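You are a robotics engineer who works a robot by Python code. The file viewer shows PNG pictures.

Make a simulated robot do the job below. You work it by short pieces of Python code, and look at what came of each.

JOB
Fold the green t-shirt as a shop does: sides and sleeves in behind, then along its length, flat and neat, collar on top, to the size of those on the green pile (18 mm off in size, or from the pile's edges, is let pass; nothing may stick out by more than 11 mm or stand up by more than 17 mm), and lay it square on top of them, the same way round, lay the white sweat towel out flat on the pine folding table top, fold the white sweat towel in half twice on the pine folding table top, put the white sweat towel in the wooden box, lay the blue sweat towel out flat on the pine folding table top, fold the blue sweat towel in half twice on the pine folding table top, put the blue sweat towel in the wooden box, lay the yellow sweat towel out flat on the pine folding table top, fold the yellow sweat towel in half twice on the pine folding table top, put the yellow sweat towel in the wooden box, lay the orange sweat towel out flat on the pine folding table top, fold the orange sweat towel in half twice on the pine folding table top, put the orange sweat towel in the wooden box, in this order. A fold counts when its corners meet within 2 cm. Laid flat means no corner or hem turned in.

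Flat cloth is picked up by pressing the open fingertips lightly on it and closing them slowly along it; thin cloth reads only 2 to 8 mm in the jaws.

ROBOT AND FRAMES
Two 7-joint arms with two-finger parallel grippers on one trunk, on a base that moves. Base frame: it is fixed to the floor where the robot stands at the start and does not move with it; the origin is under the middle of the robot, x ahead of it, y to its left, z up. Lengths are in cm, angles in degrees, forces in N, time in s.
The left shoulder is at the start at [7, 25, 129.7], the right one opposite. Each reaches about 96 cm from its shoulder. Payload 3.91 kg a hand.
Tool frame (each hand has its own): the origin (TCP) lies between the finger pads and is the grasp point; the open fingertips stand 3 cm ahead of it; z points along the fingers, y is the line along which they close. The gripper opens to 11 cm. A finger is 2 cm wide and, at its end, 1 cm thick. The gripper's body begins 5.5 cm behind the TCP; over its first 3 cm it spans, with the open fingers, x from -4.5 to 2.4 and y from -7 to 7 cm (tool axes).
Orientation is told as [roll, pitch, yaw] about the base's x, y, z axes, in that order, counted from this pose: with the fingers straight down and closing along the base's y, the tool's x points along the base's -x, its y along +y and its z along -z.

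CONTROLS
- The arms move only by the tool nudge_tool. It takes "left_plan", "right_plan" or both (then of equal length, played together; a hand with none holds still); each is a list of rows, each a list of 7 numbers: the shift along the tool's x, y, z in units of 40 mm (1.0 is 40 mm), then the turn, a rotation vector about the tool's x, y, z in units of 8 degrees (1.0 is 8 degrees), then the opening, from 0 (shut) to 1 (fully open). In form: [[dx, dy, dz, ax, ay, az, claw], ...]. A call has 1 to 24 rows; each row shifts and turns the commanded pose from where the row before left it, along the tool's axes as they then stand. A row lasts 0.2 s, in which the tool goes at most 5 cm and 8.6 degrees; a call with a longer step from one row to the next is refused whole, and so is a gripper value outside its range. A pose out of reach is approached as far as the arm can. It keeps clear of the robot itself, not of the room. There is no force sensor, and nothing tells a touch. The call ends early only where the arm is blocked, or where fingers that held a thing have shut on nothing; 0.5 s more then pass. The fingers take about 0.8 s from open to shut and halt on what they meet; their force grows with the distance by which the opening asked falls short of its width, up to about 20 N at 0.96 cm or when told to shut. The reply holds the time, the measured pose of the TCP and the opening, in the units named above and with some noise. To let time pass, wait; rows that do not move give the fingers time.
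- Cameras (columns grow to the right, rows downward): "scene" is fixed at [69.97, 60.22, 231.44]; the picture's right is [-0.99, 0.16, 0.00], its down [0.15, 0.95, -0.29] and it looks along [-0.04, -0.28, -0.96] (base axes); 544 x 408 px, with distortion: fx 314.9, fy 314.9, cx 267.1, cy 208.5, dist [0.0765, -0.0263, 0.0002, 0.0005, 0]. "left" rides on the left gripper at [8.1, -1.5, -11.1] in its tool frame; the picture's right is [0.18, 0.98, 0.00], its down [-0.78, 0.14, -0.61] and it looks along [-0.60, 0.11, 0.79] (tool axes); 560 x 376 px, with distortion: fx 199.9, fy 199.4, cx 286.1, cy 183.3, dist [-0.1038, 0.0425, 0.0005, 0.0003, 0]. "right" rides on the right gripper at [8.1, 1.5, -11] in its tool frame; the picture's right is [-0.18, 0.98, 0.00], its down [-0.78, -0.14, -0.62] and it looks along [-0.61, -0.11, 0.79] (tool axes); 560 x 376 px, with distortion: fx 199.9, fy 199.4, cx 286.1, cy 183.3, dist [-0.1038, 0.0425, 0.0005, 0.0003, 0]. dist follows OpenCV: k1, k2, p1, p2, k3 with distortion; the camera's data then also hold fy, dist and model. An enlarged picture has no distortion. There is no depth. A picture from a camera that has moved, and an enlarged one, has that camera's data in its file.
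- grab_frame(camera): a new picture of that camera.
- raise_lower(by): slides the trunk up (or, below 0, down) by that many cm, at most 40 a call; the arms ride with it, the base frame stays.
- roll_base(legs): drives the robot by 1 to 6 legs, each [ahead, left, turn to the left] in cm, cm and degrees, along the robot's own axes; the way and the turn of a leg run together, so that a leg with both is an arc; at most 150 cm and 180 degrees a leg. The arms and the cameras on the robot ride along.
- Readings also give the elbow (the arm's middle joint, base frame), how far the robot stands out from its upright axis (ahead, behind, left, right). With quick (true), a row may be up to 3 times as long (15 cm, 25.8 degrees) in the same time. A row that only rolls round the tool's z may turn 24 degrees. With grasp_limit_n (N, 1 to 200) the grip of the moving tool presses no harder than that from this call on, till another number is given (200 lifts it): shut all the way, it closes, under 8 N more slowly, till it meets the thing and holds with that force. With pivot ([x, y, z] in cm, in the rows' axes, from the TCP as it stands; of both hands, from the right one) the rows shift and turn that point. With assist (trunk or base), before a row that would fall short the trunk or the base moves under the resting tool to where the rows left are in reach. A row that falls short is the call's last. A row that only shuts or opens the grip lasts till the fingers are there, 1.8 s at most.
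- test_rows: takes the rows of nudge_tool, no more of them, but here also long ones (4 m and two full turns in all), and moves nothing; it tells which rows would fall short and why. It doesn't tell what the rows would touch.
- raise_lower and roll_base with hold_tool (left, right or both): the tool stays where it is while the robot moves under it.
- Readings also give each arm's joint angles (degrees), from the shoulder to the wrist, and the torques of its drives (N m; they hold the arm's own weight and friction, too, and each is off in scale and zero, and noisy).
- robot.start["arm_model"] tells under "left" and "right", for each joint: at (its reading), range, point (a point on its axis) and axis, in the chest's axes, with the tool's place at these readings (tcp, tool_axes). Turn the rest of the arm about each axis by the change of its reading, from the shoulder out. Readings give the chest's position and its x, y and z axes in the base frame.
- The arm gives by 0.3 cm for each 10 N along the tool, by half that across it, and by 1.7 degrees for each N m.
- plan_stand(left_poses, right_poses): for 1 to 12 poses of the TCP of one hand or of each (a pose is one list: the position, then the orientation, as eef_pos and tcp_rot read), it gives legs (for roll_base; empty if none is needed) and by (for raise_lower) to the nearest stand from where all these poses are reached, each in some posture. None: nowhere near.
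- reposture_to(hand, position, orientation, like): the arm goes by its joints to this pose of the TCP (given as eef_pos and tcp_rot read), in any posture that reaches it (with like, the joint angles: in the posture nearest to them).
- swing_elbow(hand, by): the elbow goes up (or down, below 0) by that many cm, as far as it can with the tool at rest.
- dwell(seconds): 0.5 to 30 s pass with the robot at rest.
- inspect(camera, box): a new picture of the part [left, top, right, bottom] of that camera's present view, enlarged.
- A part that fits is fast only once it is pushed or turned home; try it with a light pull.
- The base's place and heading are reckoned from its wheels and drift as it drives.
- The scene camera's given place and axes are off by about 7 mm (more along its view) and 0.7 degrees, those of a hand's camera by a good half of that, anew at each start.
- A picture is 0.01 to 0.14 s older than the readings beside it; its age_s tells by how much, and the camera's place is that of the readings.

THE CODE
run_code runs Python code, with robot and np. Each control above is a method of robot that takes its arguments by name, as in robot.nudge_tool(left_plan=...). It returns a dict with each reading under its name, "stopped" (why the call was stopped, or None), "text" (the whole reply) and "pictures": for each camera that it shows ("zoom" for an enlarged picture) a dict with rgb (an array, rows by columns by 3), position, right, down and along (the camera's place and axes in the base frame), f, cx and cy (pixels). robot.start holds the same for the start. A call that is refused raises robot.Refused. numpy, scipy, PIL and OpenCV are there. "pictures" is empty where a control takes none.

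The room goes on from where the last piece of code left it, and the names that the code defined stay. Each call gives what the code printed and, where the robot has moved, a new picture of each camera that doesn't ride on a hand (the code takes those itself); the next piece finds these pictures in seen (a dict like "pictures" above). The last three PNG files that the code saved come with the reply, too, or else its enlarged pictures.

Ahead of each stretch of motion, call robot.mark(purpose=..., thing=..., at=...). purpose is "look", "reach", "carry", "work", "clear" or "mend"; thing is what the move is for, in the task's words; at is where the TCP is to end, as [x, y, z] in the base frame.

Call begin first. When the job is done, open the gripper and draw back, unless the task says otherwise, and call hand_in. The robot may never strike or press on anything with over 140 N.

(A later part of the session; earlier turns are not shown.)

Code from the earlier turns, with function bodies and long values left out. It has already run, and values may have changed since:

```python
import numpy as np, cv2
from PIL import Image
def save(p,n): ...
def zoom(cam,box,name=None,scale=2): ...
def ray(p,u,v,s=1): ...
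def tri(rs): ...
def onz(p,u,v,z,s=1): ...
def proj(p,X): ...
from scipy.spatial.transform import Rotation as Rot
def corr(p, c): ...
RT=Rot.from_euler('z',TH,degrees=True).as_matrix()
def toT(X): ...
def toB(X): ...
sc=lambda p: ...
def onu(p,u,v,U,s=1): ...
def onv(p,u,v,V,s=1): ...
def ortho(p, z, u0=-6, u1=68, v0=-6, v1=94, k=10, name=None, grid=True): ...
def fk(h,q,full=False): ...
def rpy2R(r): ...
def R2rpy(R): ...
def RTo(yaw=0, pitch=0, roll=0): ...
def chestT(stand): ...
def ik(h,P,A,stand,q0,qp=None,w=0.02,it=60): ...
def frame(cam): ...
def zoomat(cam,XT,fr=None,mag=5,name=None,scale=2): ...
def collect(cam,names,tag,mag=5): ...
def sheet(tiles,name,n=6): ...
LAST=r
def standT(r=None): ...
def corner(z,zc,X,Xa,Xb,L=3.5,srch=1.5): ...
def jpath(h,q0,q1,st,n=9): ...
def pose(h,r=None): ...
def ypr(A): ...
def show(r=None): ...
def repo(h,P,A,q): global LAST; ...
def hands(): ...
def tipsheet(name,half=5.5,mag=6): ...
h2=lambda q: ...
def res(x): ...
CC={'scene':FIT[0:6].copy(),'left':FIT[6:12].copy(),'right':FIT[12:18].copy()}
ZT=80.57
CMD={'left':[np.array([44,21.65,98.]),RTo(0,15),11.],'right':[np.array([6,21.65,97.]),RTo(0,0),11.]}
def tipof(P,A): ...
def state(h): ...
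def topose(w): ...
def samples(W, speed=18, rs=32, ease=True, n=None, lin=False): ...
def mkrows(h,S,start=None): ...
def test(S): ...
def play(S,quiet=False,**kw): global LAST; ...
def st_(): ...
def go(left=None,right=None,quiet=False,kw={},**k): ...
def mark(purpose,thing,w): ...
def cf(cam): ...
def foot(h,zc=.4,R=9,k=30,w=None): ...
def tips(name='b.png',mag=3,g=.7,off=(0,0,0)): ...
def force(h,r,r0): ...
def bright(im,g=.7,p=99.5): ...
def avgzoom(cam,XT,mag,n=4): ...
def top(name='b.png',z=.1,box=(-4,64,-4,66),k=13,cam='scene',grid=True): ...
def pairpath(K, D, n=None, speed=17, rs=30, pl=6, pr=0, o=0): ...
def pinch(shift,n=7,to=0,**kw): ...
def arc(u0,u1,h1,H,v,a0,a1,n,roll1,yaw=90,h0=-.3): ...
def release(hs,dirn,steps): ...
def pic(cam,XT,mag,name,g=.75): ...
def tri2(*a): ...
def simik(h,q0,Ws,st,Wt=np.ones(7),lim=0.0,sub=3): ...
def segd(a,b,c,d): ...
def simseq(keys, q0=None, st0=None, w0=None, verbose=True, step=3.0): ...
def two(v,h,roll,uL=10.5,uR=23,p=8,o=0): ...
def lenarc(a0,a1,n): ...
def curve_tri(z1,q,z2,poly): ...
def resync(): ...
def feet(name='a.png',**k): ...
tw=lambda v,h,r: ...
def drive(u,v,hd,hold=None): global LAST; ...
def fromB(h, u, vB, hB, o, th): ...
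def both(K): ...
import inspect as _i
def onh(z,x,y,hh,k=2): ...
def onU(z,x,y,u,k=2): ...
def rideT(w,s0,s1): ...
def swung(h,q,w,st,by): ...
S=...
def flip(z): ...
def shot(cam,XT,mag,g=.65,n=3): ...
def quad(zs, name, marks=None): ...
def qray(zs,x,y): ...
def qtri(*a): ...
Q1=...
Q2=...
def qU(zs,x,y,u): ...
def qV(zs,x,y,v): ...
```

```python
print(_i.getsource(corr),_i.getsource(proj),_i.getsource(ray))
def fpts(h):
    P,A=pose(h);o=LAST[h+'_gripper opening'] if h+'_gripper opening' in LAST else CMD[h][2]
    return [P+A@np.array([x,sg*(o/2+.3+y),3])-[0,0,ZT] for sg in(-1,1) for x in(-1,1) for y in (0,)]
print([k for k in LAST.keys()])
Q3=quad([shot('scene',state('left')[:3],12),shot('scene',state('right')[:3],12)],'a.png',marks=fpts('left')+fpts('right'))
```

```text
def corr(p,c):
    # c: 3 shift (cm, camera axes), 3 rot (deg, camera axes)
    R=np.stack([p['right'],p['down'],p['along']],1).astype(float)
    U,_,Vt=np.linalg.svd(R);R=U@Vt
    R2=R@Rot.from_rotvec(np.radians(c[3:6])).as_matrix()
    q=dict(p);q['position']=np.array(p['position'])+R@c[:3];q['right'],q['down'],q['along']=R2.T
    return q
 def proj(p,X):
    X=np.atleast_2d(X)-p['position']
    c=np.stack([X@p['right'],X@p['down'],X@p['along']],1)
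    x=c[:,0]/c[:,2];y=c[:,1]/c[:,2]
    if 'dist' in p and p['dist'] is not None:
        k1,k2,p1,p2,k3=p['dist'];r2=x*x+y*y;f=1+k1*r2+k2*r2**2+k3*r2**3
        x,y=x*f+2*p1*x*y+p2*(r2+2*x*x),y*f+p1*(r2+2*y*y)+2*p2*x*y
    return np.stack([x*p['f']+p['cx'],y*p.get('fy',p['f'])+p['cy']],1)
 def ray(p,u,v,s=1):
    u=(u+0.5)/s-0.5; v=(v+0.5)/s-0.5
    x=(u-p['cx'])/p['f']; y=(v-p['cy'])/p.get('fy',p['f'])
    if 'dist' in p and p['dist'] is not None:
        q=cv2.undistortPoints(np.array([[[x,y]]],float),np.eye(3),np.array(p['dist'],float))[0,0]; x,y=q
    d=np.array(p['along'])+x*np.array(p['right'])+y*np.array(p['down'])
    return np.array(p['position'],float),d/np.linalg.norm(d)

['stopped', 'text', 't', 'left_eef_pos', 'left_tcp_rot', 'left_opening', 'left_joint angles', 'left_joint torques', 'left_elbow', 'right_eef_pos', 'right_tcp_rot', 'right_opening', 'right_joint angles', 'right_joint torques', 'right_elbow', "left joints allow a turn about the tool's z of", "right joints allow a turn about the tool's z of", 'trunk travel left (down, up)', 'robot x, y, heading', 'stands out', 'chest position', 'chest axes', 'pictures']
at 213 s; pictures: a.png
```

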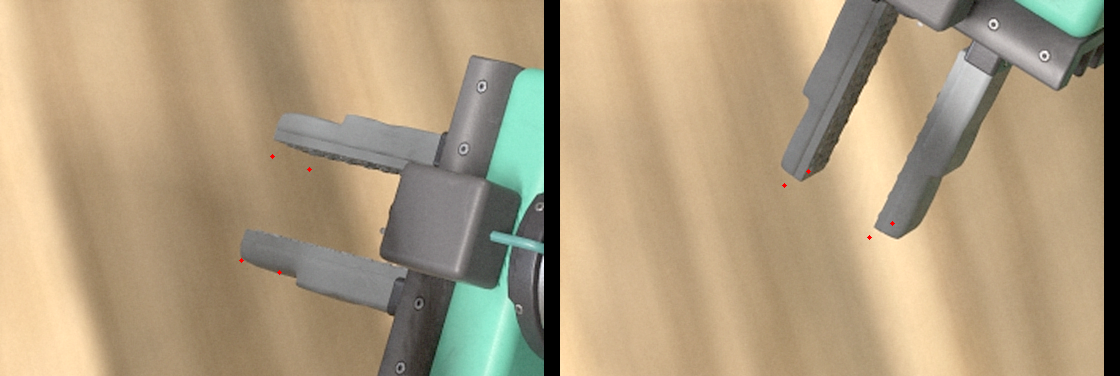

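```python
def rk(h,E,a,n=-.7,dh=1.1,hd=None,pitch=58,o=2.2):
    hd=hd if hd is not None else (-40 if h=='left' else 42)
    av=np.array([np.cos(np.radians(hd)),np.sin(np.radians(hd))]);nv=np.array([-av[1],av[0]])*(1 if h=='left' else -1)
    p=np.array(E[:2])+a*av+n*nv;return [p[0],p[1],E[2]+dh,hd,pitch,0,o]
EL=[58.8,60.9,15.2];ER=[59.9,35.6,16.4]
S=samples({'left':[[50.5,58.5,19.5,-38,56,0,2.5],rk('left',EL,-3)],'right':[[51,28,18.8,41,57,0,2.5],rk('right',ER,-3)]},speed=14)
print(test(S));play(S)
Q3=quad([shot('left',[58.5,60.9,17],3.5),shot('right',[59.6,35.4,18],3.5),shot('scene',[58,61,16],10),shot('scene',[59,34,17],10)],'a.png',marks=[EL,ER]+fpts('left')+fpts('right'))
```

```text
left 11 rows, max step 2.8 1.1
right 11 rows, max step 2.6 0.4
every row is in reach
t 215.8 chest z 129.58
  left tip [56.02 62.22 16.31] err [-0.03 -0.08  0.01] [-40.   57.9   0. ] open 2.33 q [ 62  51 -70  53 133 -41 -72] el [  5  72 118] tq [19.1  7.9  9.6  3.   0.5  0.5  0. ]
  right tip [57.11 34.1  17.48] err [-0.09 -0.01 -0.02] [42.8 57.9 -0.7] open 2.31 q [  78    2 -101   55   49  -20   42] el [ 21  -7 121] tq [26.7 -1.5  9.4  0.  -0.2  0.6  0.1]
at 216 s; pictures: scene, a.png
```

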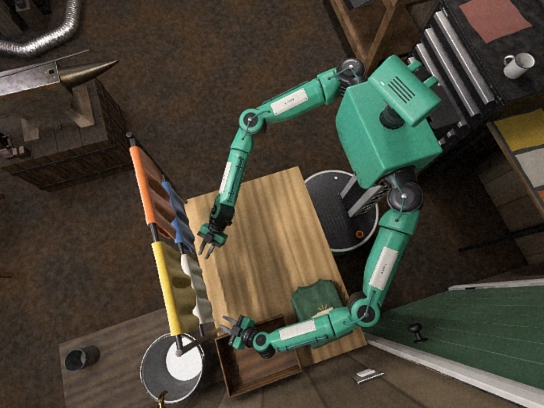

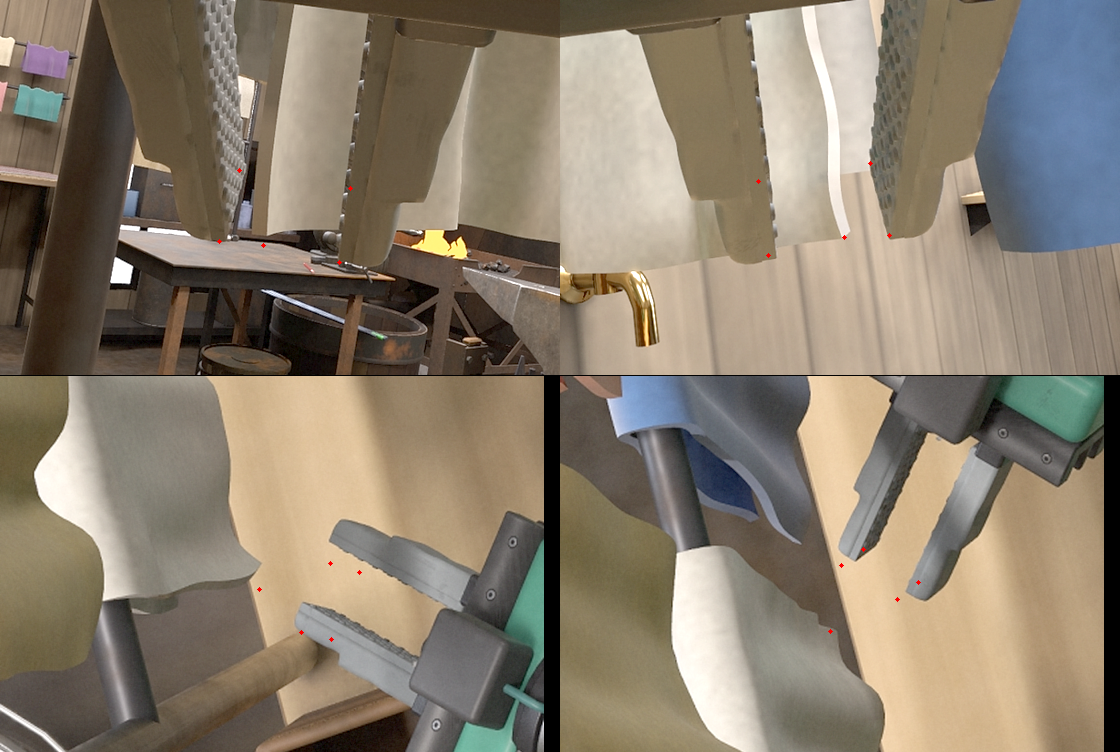

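```python
EL=[58.8,60.9,15.5]
go(left=[rk('left',EL,2.2)],right=[rk('right',ER,2.4)],speed=6)
Q3=quad([shot('left',[59.5,60,17],3.2),shot('right',[60.6,36.4,18],3.2),shot('scene',[59,60,16],10),shot('scene',[60,35,17],10)],'a.png')
```

```text
t 218.7 chest z 129.56
  left tip [60.09 58.86 16.62] err [ 0.05 -0.1   0.02] [-39.9  57.9  -0. ] open 2.33 q [ 65  44 -70  45 130 -42 -71] el [  9  68 117] tq [20.6  6.8  8.7  3.3  0.5  0.5  0. ]
  right tip [61.16 37.66 17.5 ] err [-0.04 -0.07  0.01] [42.1 57.7  0.1] open 2.02 q [  77  -11 -103   32   86  -16    6] el [ 20   2 120] tq [27.5 -3.   6.5 -0.7  0.   0.8  0. ]
at 219 s; pictures: scene, a.png
```

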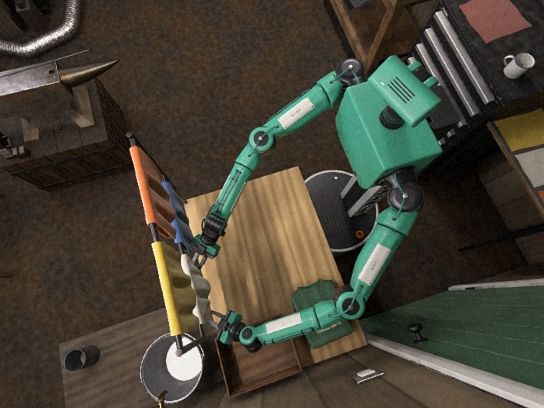

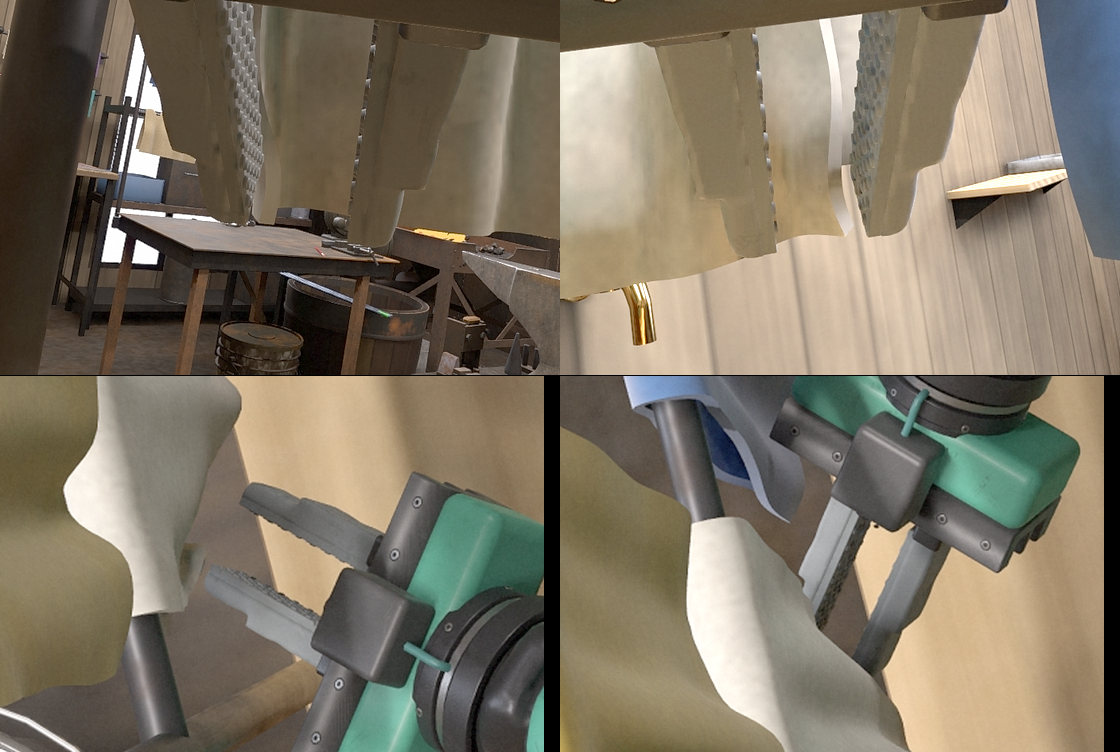

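```python
Q3=quad([shot('left',[60.5,59.5,17],5,g=.5),shot('right',[60.6,36.4,18],5),shot('scene',[60.5,59,16],18),shot('scene',[60,47,20],6)],'a.png')
```

```text
at 219 s; pictures: a.png
```

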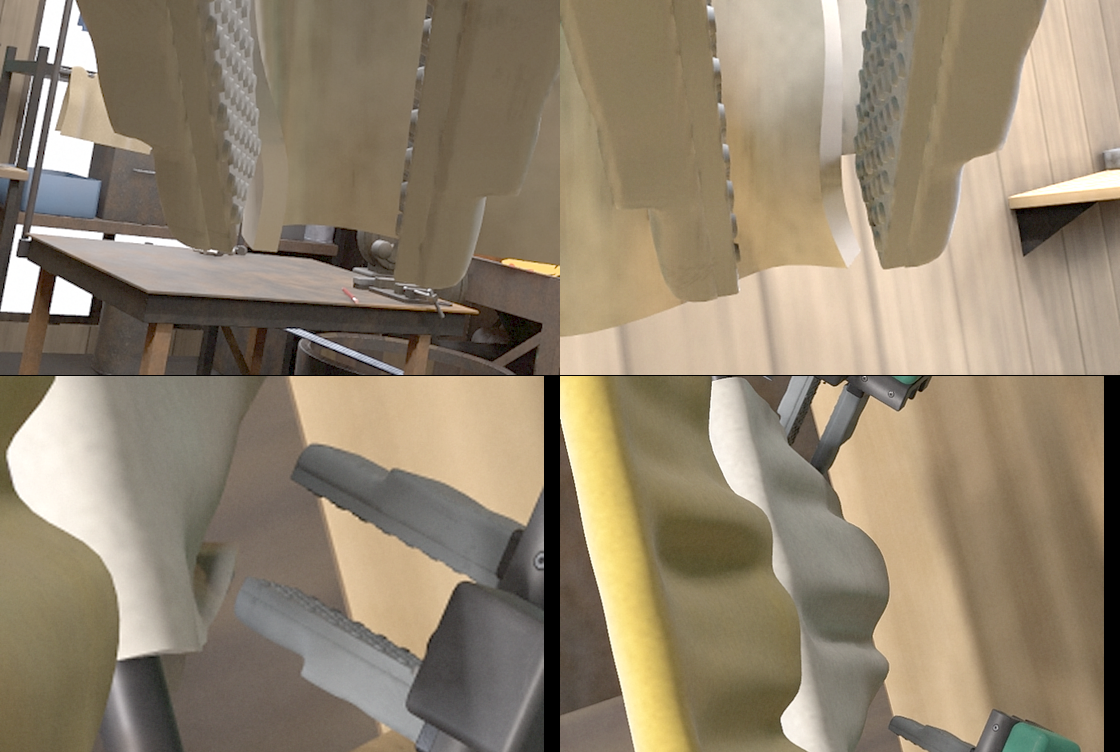

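```python
mark('work','white sweat towel',rk('right',ER,2.4))
wl=state('left');wr=state('right');n=7;s=np.arange(1,n+1)[:,None]/n
tl=np.array(rk('left',[58.8,60.9,15.7],2.2,n=-.2,hd=-34,o=2.8));tl[:2]=wl[:2]+.45*np.array([.643,.766])
tr=wr+np.array([-.5,-.1,0,0,0,0,-wr[6]])
play({'left':wl+(tl-wl)*np.minimum(1,s*1.4),'right':wr+(tr-wr)*s})
Q3=quad([shot('left',[60.5,59.5,17],4,g=.5),shot('right',[60.2,36.4,18],4),shot('scene',[60.5,59,16],14),shot('scene',[60,47,20],6)],'a.png')
```

```text
t 221.6 chest z 129.55
  left tip [60.33 59.26 16.83] err [-0.   -0.04  0.03] [-34.1  58.1   0.2] open 2.64 q [ 65  46 -73  51 127 -34 -62] el [  8  69 118] tq [20.4  6.3  9.4  3.1  0.4  0.7  0. ]
  right tip [60.72 37.68 17.47] err [ 0.01  0.05 -0.02] [42.1 57.7  0. ] open 0.26 q [  78  -10 -104   34   82  -16   12] el [ 20   1 121] tq [28.1 -1.9  6.5 -0.8  0.   0.9  0.1]
at 222 s; pictures: scene, a.png
```

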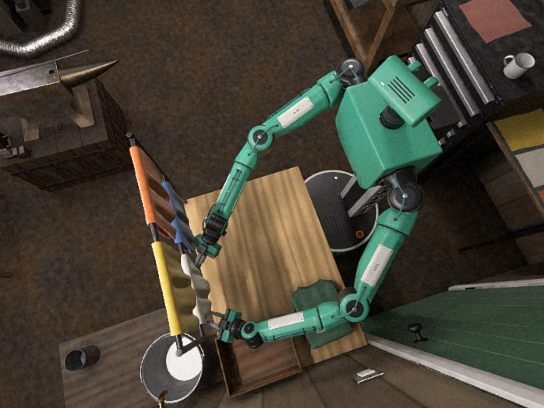

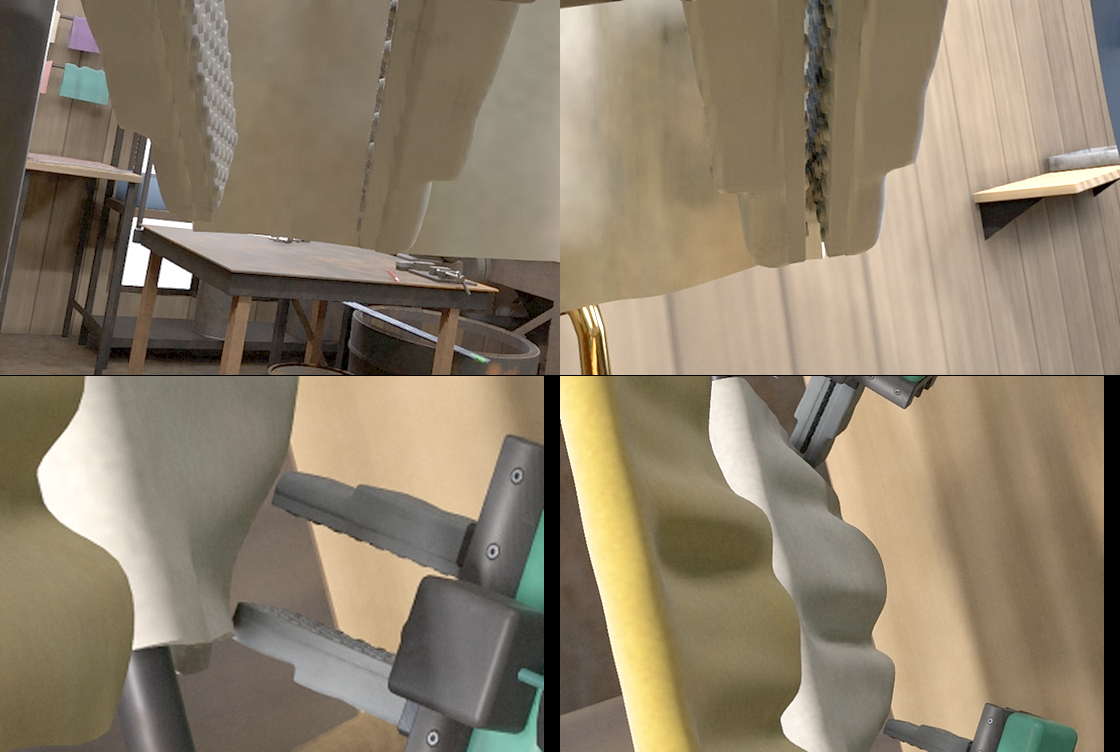

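```python
mark('mend','white sweat towel',rk('left',EL,2.2))
EL=[58.8,60.9,15.6]
go(left=[rk('left',EL,-1.9,n=-.2,hd=-32,o=2.8)],speed=7)
Q3=quad([shot('left',[58.8,60.9,17],4,g=.5),shot('right',[60.2,36.4,18],4),shot('scene',[59,60,16],14),shot('scene',[60,47,20],6)],'a.png',marks=[EL])
```

```text
t 223.3 chest z 129.52
  left tip [57.15 61.68 16.69] err [ 0.07 -0.04 -0.01] [-32.1  58.1  -0.2] open 2.64 q [ 63  52 -74  59 128 -31 -60] el [  5  72 118] tq [18.9  7.4 11.   2.2  0.4  0.5  0. ]
  right tip [60.72 37.66 17.47] err [ 0.02  0.03 -0.02] [42.1 57.7  0. ] open 0.26 q [  78  -10 -104   34   82  -16   12] el [ 20   1 121] tq [27.5 -2.8  7.  -1.3  0.   0.9  0.1]
at 224 s; pictures: scene, a.png
```

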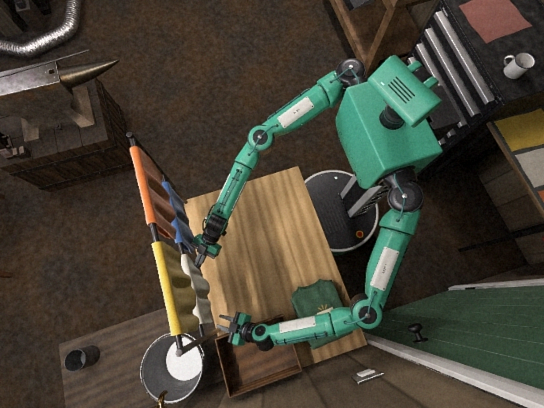

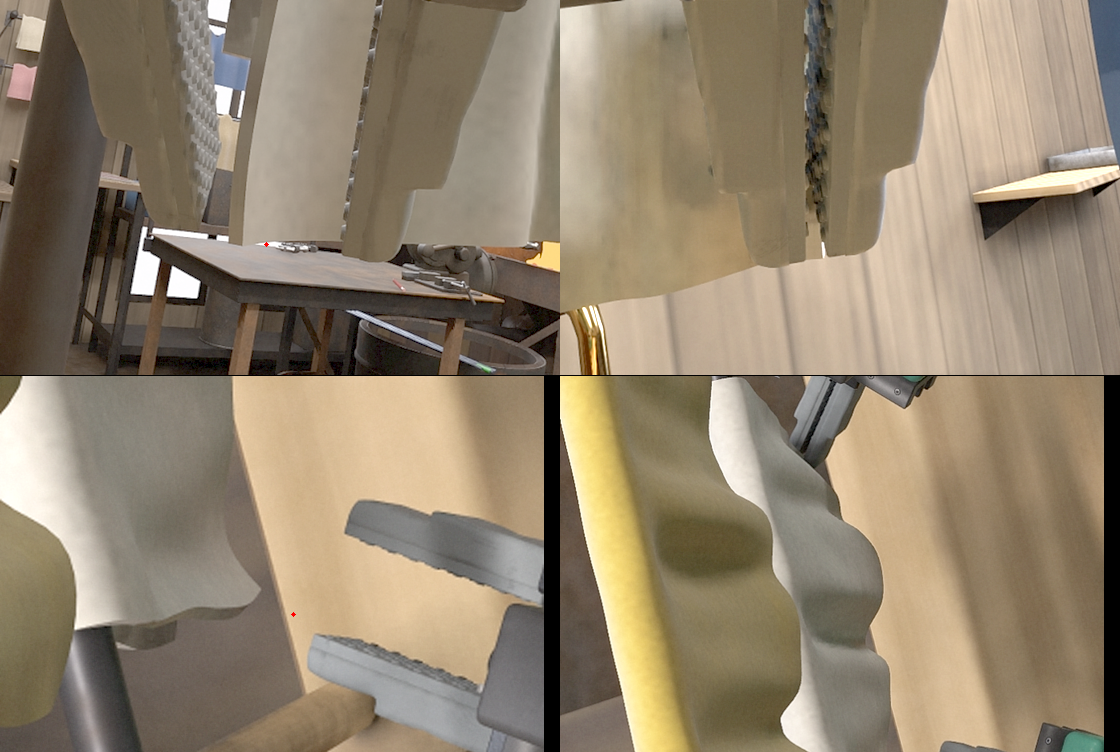

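```python
def rki(h,E,a,ni,o,**k): return rk(h,E,a,n=ni-(o+.6)/2,o=o,**k)
EL=[60.15,60.95,15.6]
mark('reach','white sweat towel',rki('left',EL,2.4,1,1.6,hd=-32))
go(left=[rki('left',EL,-1.5,1.3,2.6,hd=-32),rki('left',EL,.8,1.3,2.3,hd=-32),rki('left',EL,2.4,1.0,1.6,hd=-32)],speed=4.5)
Q3=quad([shot('left',[60.8,60.5,17],4,g=.5),shot('right',[60.2,36.4,18],4),shot('scene',[60.5,60.5,16],14),shot('scene',[60,47,20],6)],'a.png')
```

```text
t 225.7 chest z 129.53
  left tip [62.15 59.54 16.71] err [ 0.02 -0.05  0.01] [-31.8  58.   -0.2] open 1.61 q [ 66  43 -73  46 127 -35 -62] el [ 10  68 118] tq [21.8  6.4  8.6  3.6  0.4  0.7  0.1]
  right tip [60.72 37.69 17.48] err [ 0.02  0.06 -0.01] [42.2 57.7 -0. ] open 0.26 q [  78  -10 -104   34   82  -16   12] el [ 20   1 121] tq [28.1 -2.9  6.6 -0.8  0.1  0.9  0. ]
at 226 s; pictures: scene, a.png
```

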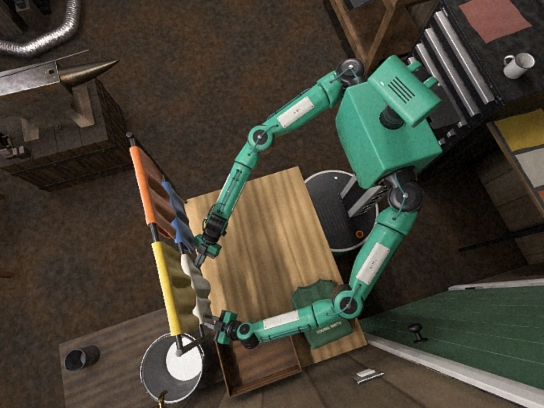

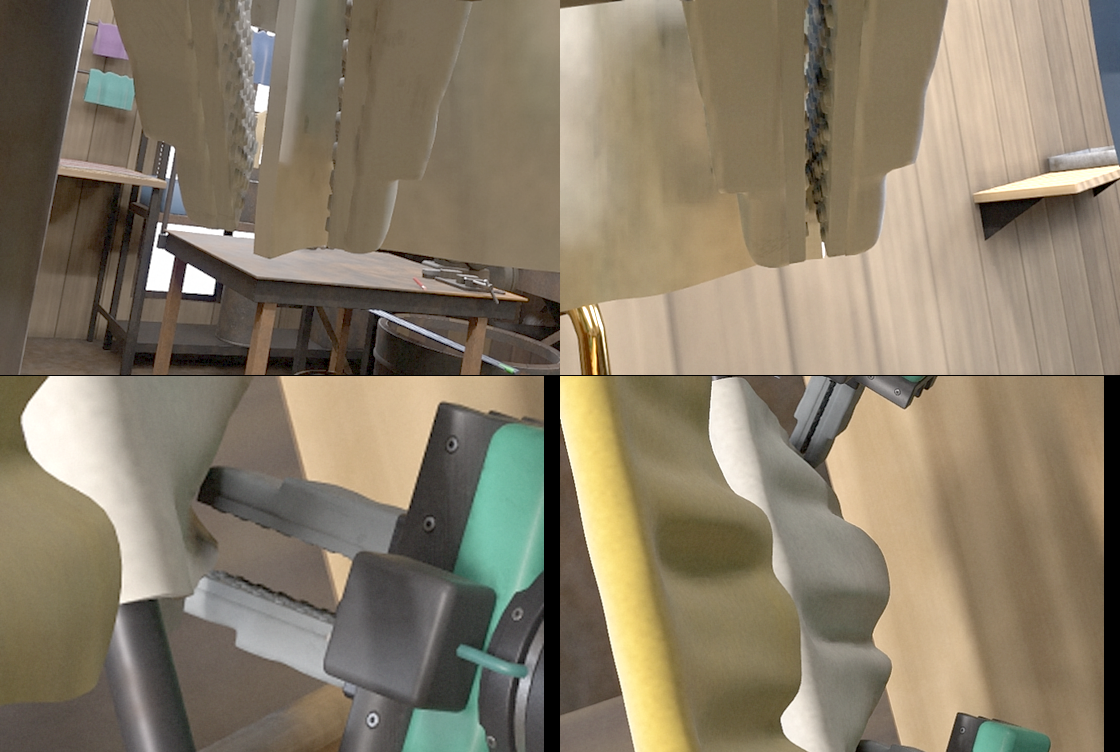

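```python
B=[62.72,60.53,15.6]
go(left=[rki('left',B,0,0,3.4,hd=-45)],speed=4,rs=14)
Q3=quad([shot('left',[60.8,60,17],3.6,g=.5),shot('right',[60.2,36.4,18],4),shot('scene',[60.5,60.5,16],12),shot('scene',[60,47,20],6)],'a.png')
```

```text
t 227.5 chest z 129.5
  left tip [61.3  58.98 16.68] err [-0.02 -0.15 -0.03] [-45.4  58.2   0.6] open 3.21 q [ 66  37 -66  31 131 -53 -80] el [ 12  65 117] tq [23.8  6.4  8.4  2.   0.8  1.9  0.1]
  right tip [60.62 37.59 17.56] err [-0.08 -0.04  0.07] [42.2 57.7 -0.1] open 0.26 q [  78  -10 -104   34   82  -16   12] el [ 20   1 121] tq [27.7 -3.   6.6 -1.3  0.1  0.8  0. ]
at 228 s; pictures: scene, a.png
```

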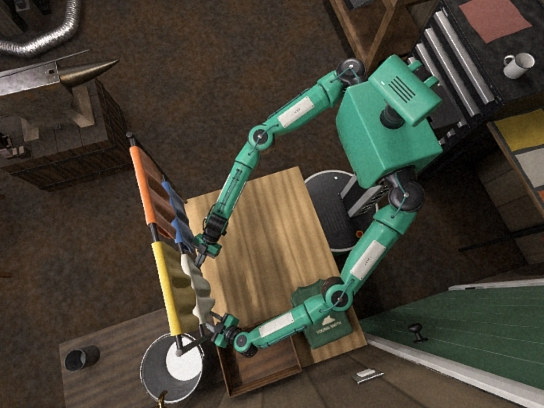

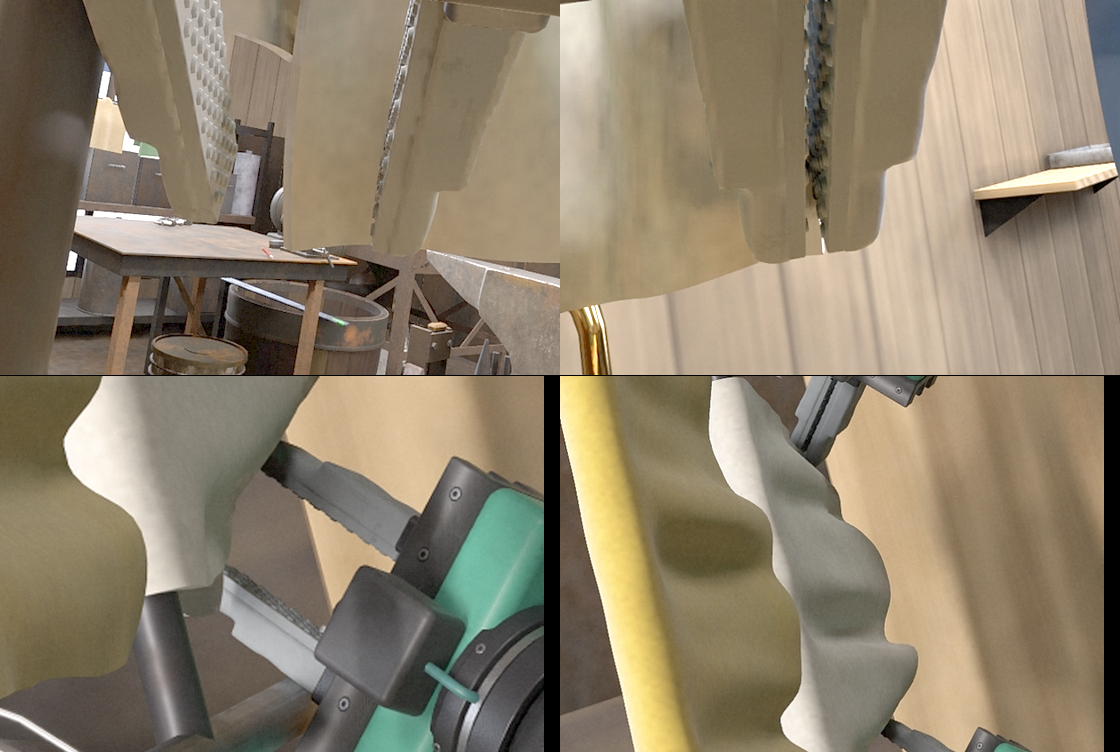

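```python
mark('mend','white sweat towel',rki('left',EL,-2,1.2,4.2,hd=-36))
go(left=[[60.0,59.3,16.7,-40,58,0,3.4],rki('left',EL,-2.2,1.0,4.2,hd=-36)],speed=6,rs=16)
Q3=quad([shot('left',[60,60,17],3.2,g=.5),shot('right',[60.2,36.4,18],4),shot('scene',[59.5,60,16],11),shot('scene',[60,47,20],6)],'a.png',marks=[EL]+fpts('left'))
```

```text
t 229.5 chest z 129.56
  left tip [57.63 61.07 16.7 ] err [ 0.09 -0.03  0.  ] [-36.1  57.9  -0.2] open 4.07 q [ 63  50 -72  54 130 -36 -66] el [  6  71 118] tq [19.1  7.4  9.9  2.9  0.5  0.4 -0. ]
  right tip [60.72 37.61 17.47] err [ 0.01 -0.02 -0.02] [42.1 57.7  0. ] open 0.26 q [  78  -10 -105   34   82  -15   13] el [ 20   1 121] tq [27.7 -2.5  6.4 -0.7  0.   0.8  0.1]
at 231 s; pictures: scene, a.png
```

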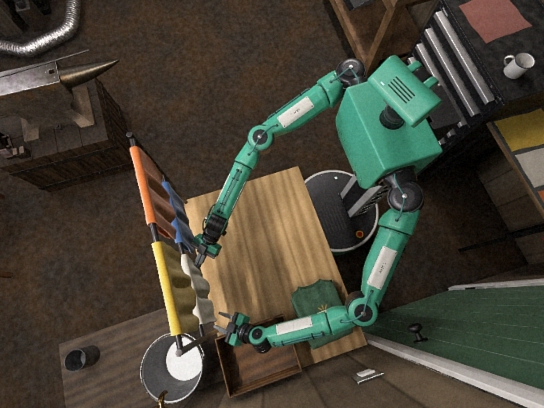

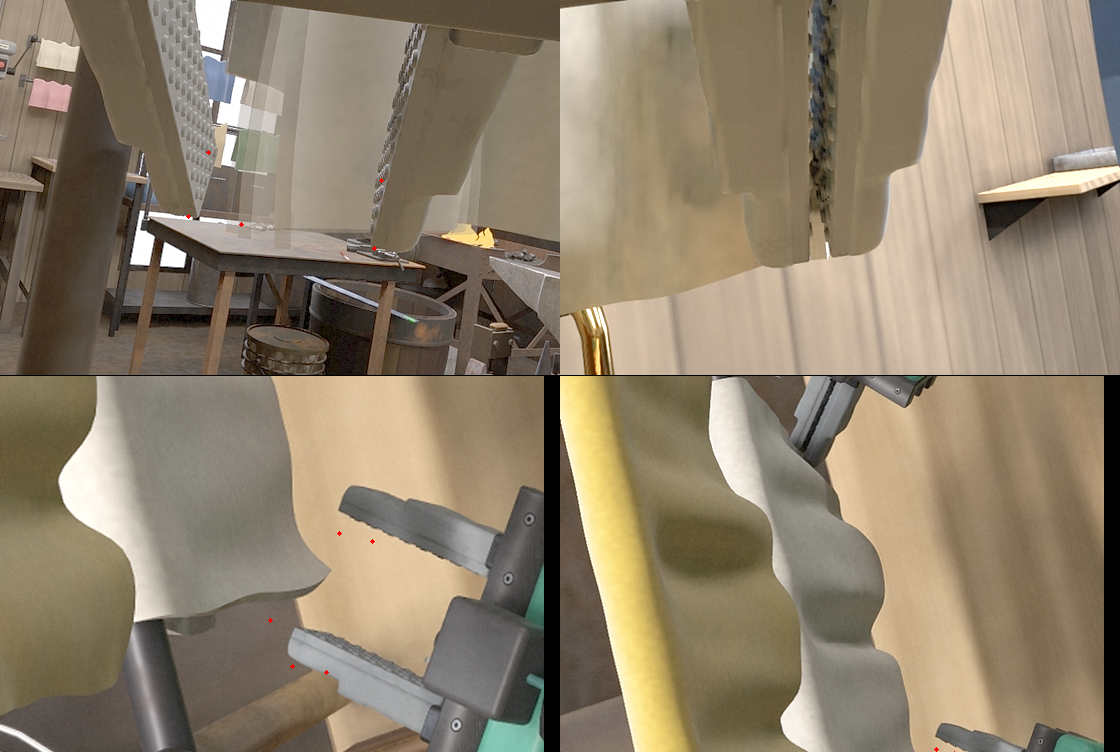

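```python
import time
time.sleep(2.5)
Q3=quad([shot('left',[59,60,17],3.2,g=.5),shot('scene',[59.5,60,16],11,n=1),shot('scene',[59.5,60,16],11,n=1),shot('scene',[60,47,20],6)],'a.png',marks=[EL]+fpts('left'))
```

```text
at 231 s; pictures: a.png
```

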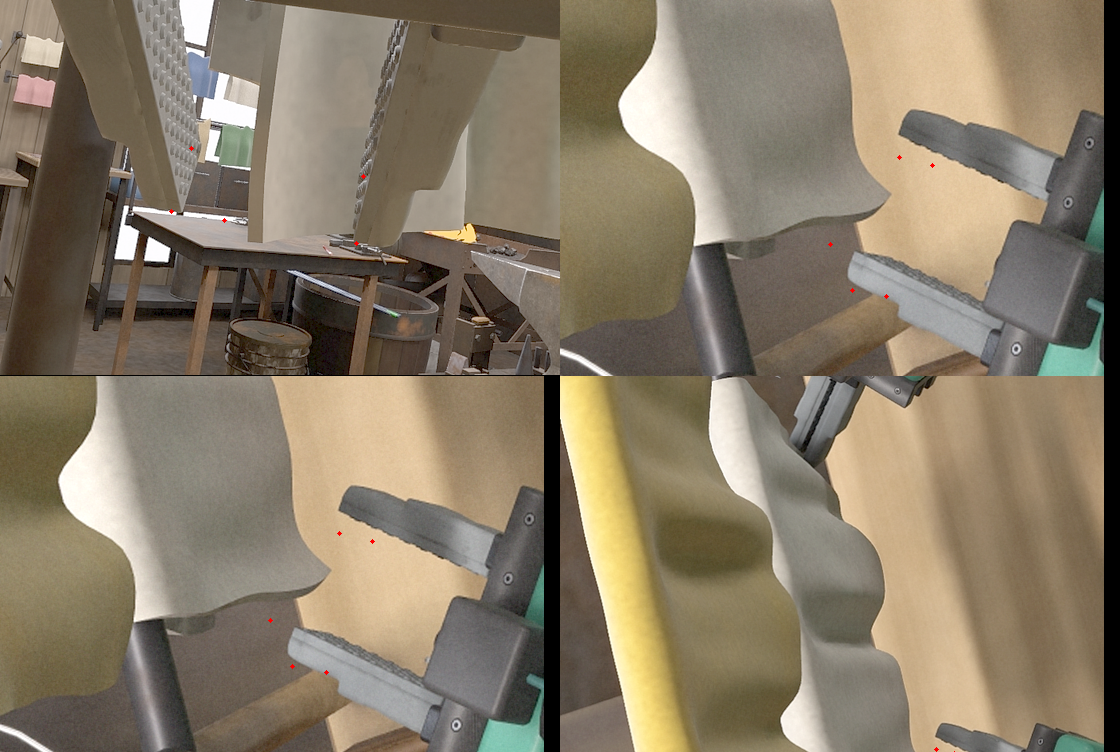

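```python
LAST=robot.dwell(seconds=1.5)
Q3=quad([shot('left',[59,60,17],3.2,g=.5),shot('scene',[59.5,60,16],11,n=1),shot('scene',[59.5,60,16],11,n=1),shot('scene',[60,47,20],6)],'a.png',marks=[EL]+fpts('left'))
```

```text
at 232 s; pictures: scene, a.png
```

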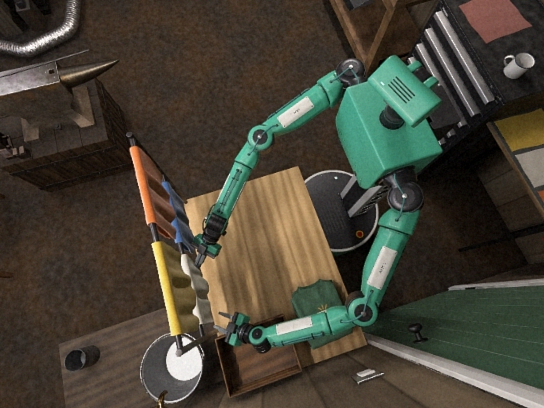

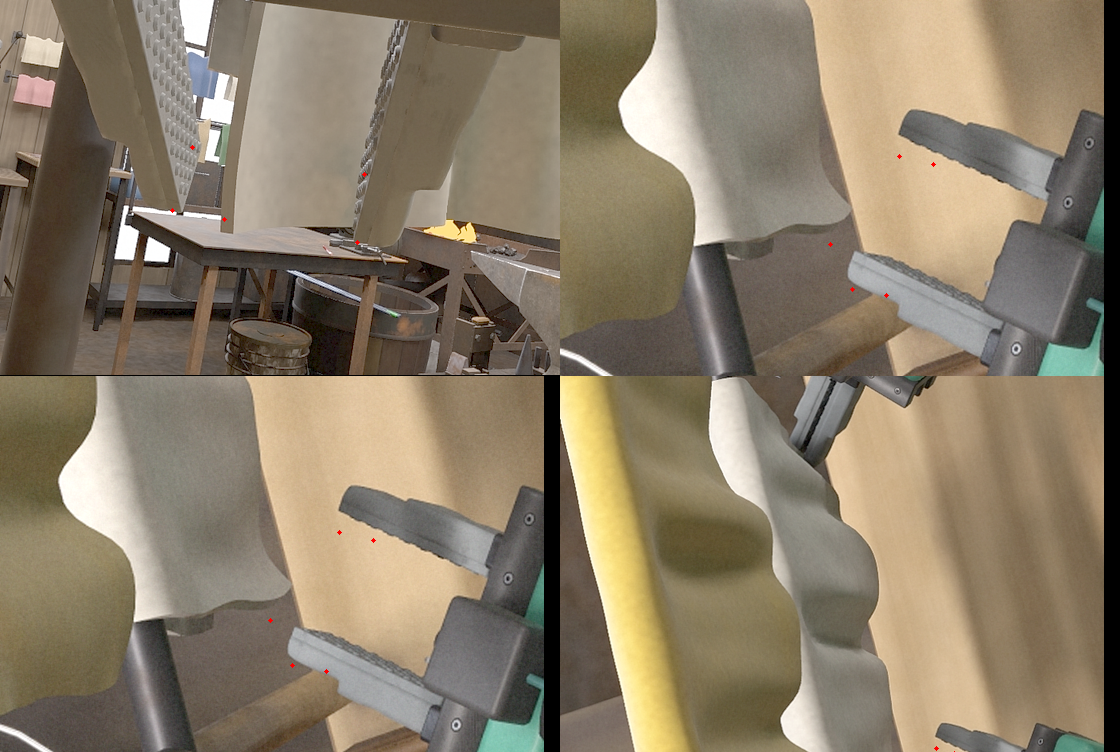

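```python
B=[61.8,60.25,15.6]
mark('reach','white sweat towel',rki('left',B,0,0,4.2,hd=-42))
go(left=[rki('left',B,-3,.2,4.2,hd=-39),rki('left',B,0,0,4.2,hd=-42)],speed=5,rs=16)
Q3=quad([shot('left',[60,60,17],3.2,g=.5,n=1),shot('scene',[59.5,60,16],11,n=1)],'a.png')
```

```text
t 233.7 chest z 129.56
  left tip [60.23 58.39 16.72] err [ 0.03 -0.07  0.01] [-42.1  58.2  -0. ] open 4.07 q [ 65  42 -69  43 131 -45 -73] el [ 10  68 117] tq [21.4  5.8  8.1  3.9  0.5  0.5  0.1]
  right tip [60.71 37.64 17.49] err [0.01 0.01 0.  ] [42.2 57.7 -0. ] open 0.26 q [  78  -10 -105   34   82  -15   13] el [ 20   1 121] tq [27.8 -2.5  6.2 -1.2  0.   0.9 -0. ]
at 234 s; pictures: scene, a.png
```

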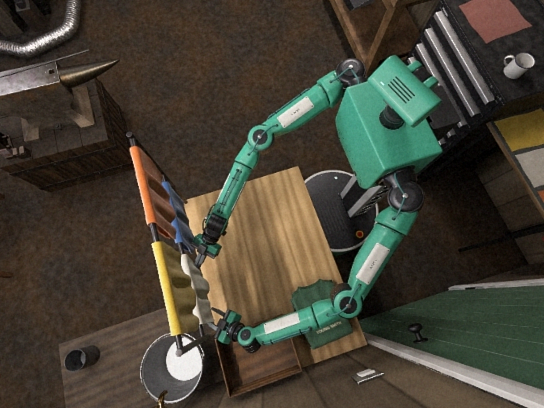

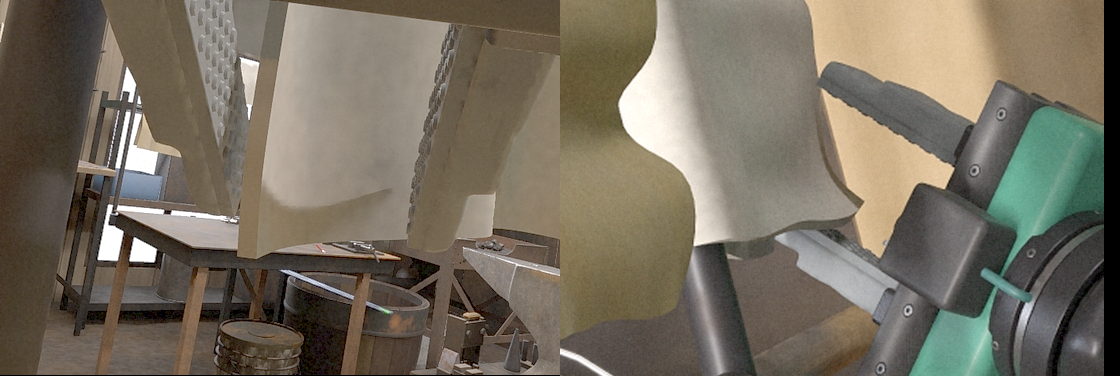

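```python
mark('work','white sweat towel',state('left'))
pinch({'left':[-1.4*.669,-1.4*.743,0]},n=7)
Q3=quad([shot('left',[59.5,58,17],3.2,g=.5,n=1),shot('scene',[59.5,58,16],11,n=1),shot('right',[59.5,44,17],2.2,n=1),shot('scene',[60,47,20],6,n=1)],'a.png')
```

```text
t 235.7 chest z 129.56
  left tip [59.32 57.36 16.72] err [ 0.06 -0.07  0.02] [-41.8  58.   -0.3] open 0.35 q [ 64  44 -70  48 130 -43 -70] el [  9  69 117] tq [20.7  6.5  9.4  3.3  0.5  0.4 -0. ]
  right tip [60.72 37.63 17.48] err [ 0.01  0.   -0.01] [42.2 57.7 -0. ] open 0.26 q [  78  -10 -105   34   82  -15   13] el [ 20   1 121] tq [28.1 -2.5  6.4 -1.3  0.   0.9  0.1]
at 236 s; pictures: scene, a.png
```

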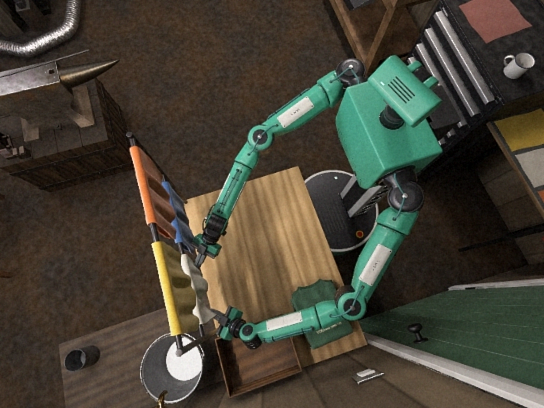

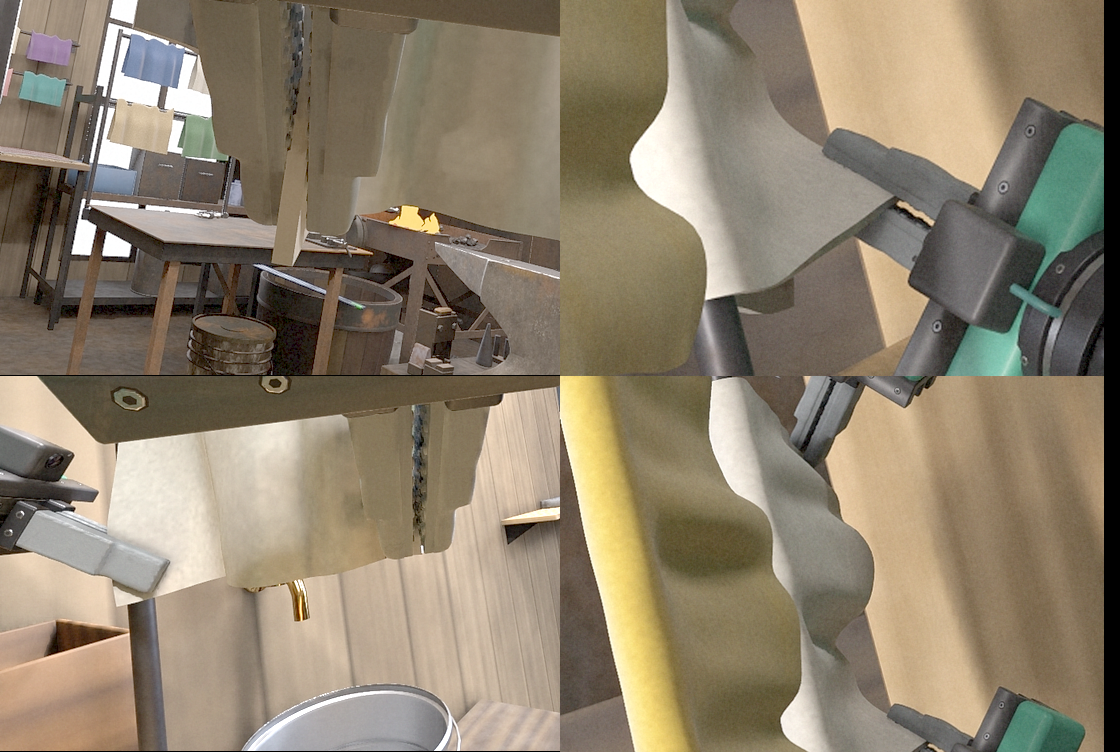

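```python
A0={h:CMD[h][1].copy() for h in CMD}
def ori(h,g,up=0):
    sg=1 if h=='left' else -1
    A=Rot.from_euler('x',sg*up,degrees=True).as_matrix()@Rot.from_euler('y',g,degrees=True).as_matrix()@A0[h]
    return list(ypr(A))
def pairw(u,vc,hh,g,D,up=0,o=0):
    return [u,vc+D/2,hh,*ori('left',g,up),o],[u,vc-D/2,hh,*ori('right',g,up),o]
for g,up in((0,0),(20,0),(45,0),(75,4),(85,8)): print(g,np.round(ori('left',g,up)),np.round(ori('right',g,up)),RTo(*ori('left',g,up))[:,2].round(2))
KP=[(54,47.5,19,3,20),(46,47,29,18,20.4),(40,45,44,35,20.6),(37,42,57,45,20.6),(36,39,65,48,20.6)]
KD=[(46,30,54,42,20.6),(51,27,46,42,20.6),(44,27,39,48,20.6),(26,27,20,68,20.6,3),(8,27,3,82,20.6,7),(5.5,27,1,82,20.6,8)]
simseq([(str(k[:3]),*pairw(*k),None) for k in KP+KD],step=2);
```

```text
0 [-42.  58.   0.] [42. 58.  0.] [ 0.63 -0.57 -0.53]
20 [-28.  41. -18.] [28. 41. 18.] [ 0.41 -0.57 -0.71]
45 [-22.  19. -30.] [22. 19. 30.] [ 0.07 -0.57 -0.82]
75 [-20. -11. -37.] [ 20. -11.  37.] [-0.35 -0.51 -0.78]
85 [-19. -21. -37.] [ 19. -21.  37.] [-0.47 -0.47 -0.75]
(54, 47.5, 19) err  0.0 gap  45 Lelv  73 L [ 64  54 -74  64 127 -40 -60] [  5  73 119] R [  82   -2 -108   57   51  -22   52] [ 22  -5 124]
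(46, 47, 29) err  0.0 gap  45 Lelv  77 L [ 79  65 -81  81 118 -54 -32] [  0  77 126] R [  95    5 -104   76   76  -36   48] [ 22  -9 132]
(40, 45, 44) err  0.0 gap  45 Lelv  78 L [ 96  64 -80  82 119 -81 -10] [  1  77 132] R [104   9 -92  78 103 -56  40] [ 21 -12 139]
(37, 42, 57) err  0.0 gap  46 Lelv  77 L [ 109   56  -78   75  125 -100    4] [  4  74 138] R [112   9 -83  71 118 -73  39] [ 19 -12 145]
(36, 39, 65) err  0.0 gap  46 Lelv  73 L [ 115   49  -78   67  127 -107   10] [  7  71 142] R [117   9 -80  64 123 -82  38] [ 18 -12 148]
(46, 30, 54) err  0.0 gap  46 Lelv  70 L [105  41 -80  67 120 -89   4] [ 12  67 138] R [107  18 -83  65 117 -76  23] [ 19 -18 141]
(51, 27, 46) err  0.0 gap  46 Lelv  66 L [ 99  35 -82  60 118 -83  -1] [ 15  63 135] R [100  18 -85  59 115 -74  14] [ 20 -19 137]
(44, 27, 39) err  0.0 gap  46 Lelv  68 L [ 94  44 -84  78 119 -78   7] [ 12  68 132] R [ 96  26 -87  77 114 -68  23] [ 19 -24 133]
(26, 27, 20) err  0.0 gap  44 Lelv  74 L [ 79  56 -93 103 117 -70  18] [  5  74 125] R [ 82  33 -97 101 112 -58  39] [ 17 -28 125]
(8, 27, 3) err  0.0 gap  42 Lelv  75 L [  63   59 -105  112  107  -56   23] [  1  75 119] R [  67   32 -110  109   99  -45   50] [ 14 -28 115]
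(5.5, 27, 1) err  0.0 gap  41 Lelv  75 L [  61   59 -107  113  103  -53   25] [  1  75 118] R [  65   31 -113  110   94  -42   54] [ 14 -27 114]
at 236 s; pictures: none, as the robot has not moved
```

```python
def pw(K,**k):
    W=[pairw(*a) for a in K];return samples({'left':[w[0] for w in W],'right':[w[1] for w in W]},**k)
mark('carry','white sweat towel',pairw(*KP[-1])[0])
S=pw(KP,speed=17);print(test(S));play(S)
Q3=quad([shot('scene',[48,42,40],2.6,n=1),shot('scene',[38,39,55],5,n=1),shot('left',[38,38,45],1.2,n=1),shot('right',[38,38,45],1.2,n=1)],'a.png')
```

```text
left 20 rows, max step 3.6 4.5
right 20 rows, max step 3.6 4.5
every row is in reach
t 240.9 chest z 129.62
  left tip [36.01 49.31 64.96] err [ 0.02  0.02 -0.05] [-21.8  15.9 -31.5] open 0.33 q [ 117   49  -80   68  129 -106   10] el [  6  71 143] tq [17.6 -6.2  9.  -1.   0.5  0.6  0.1]
  right tip [35.97 28.72 64.91] err [-0.03  0.02 -0.09] [21.6 16.1 31.1] open 0.26 q [117  10 -79  65 123 -82  38] el [ 17 -13 148] tq [23.6  2.5  9.2 -2.8  0.4  0.6  0.2]
at 242 s; pictures: scene, a.png
```

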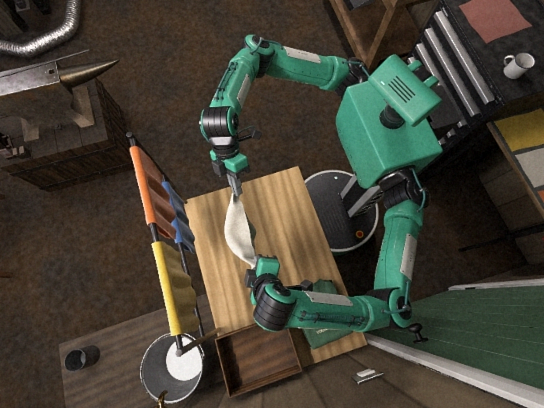

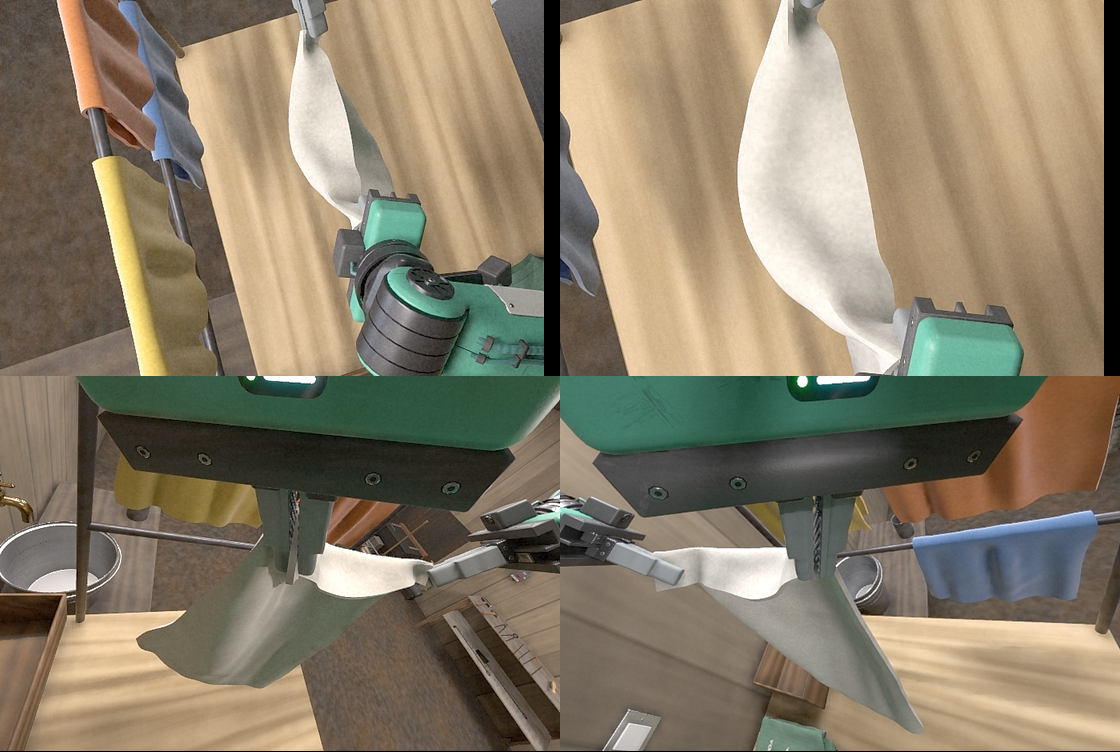

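```python
Q3=quad([shot('left',[38,45,25],2.2),shot('right',[38,45,25],2.2),shot('left',state('right')[:3],6),shot('right',state('left')[:3],6)],'a.png')
Q4=quad([shot('left',[38,30,25],2.2),shot('right',[38,30,25],2.2),shot('scene',state('right')[:3],12),shot('scene',[38,39,45],5)],'b.png')
```

```text
at 246 s; pictures: a.png, b.png
```

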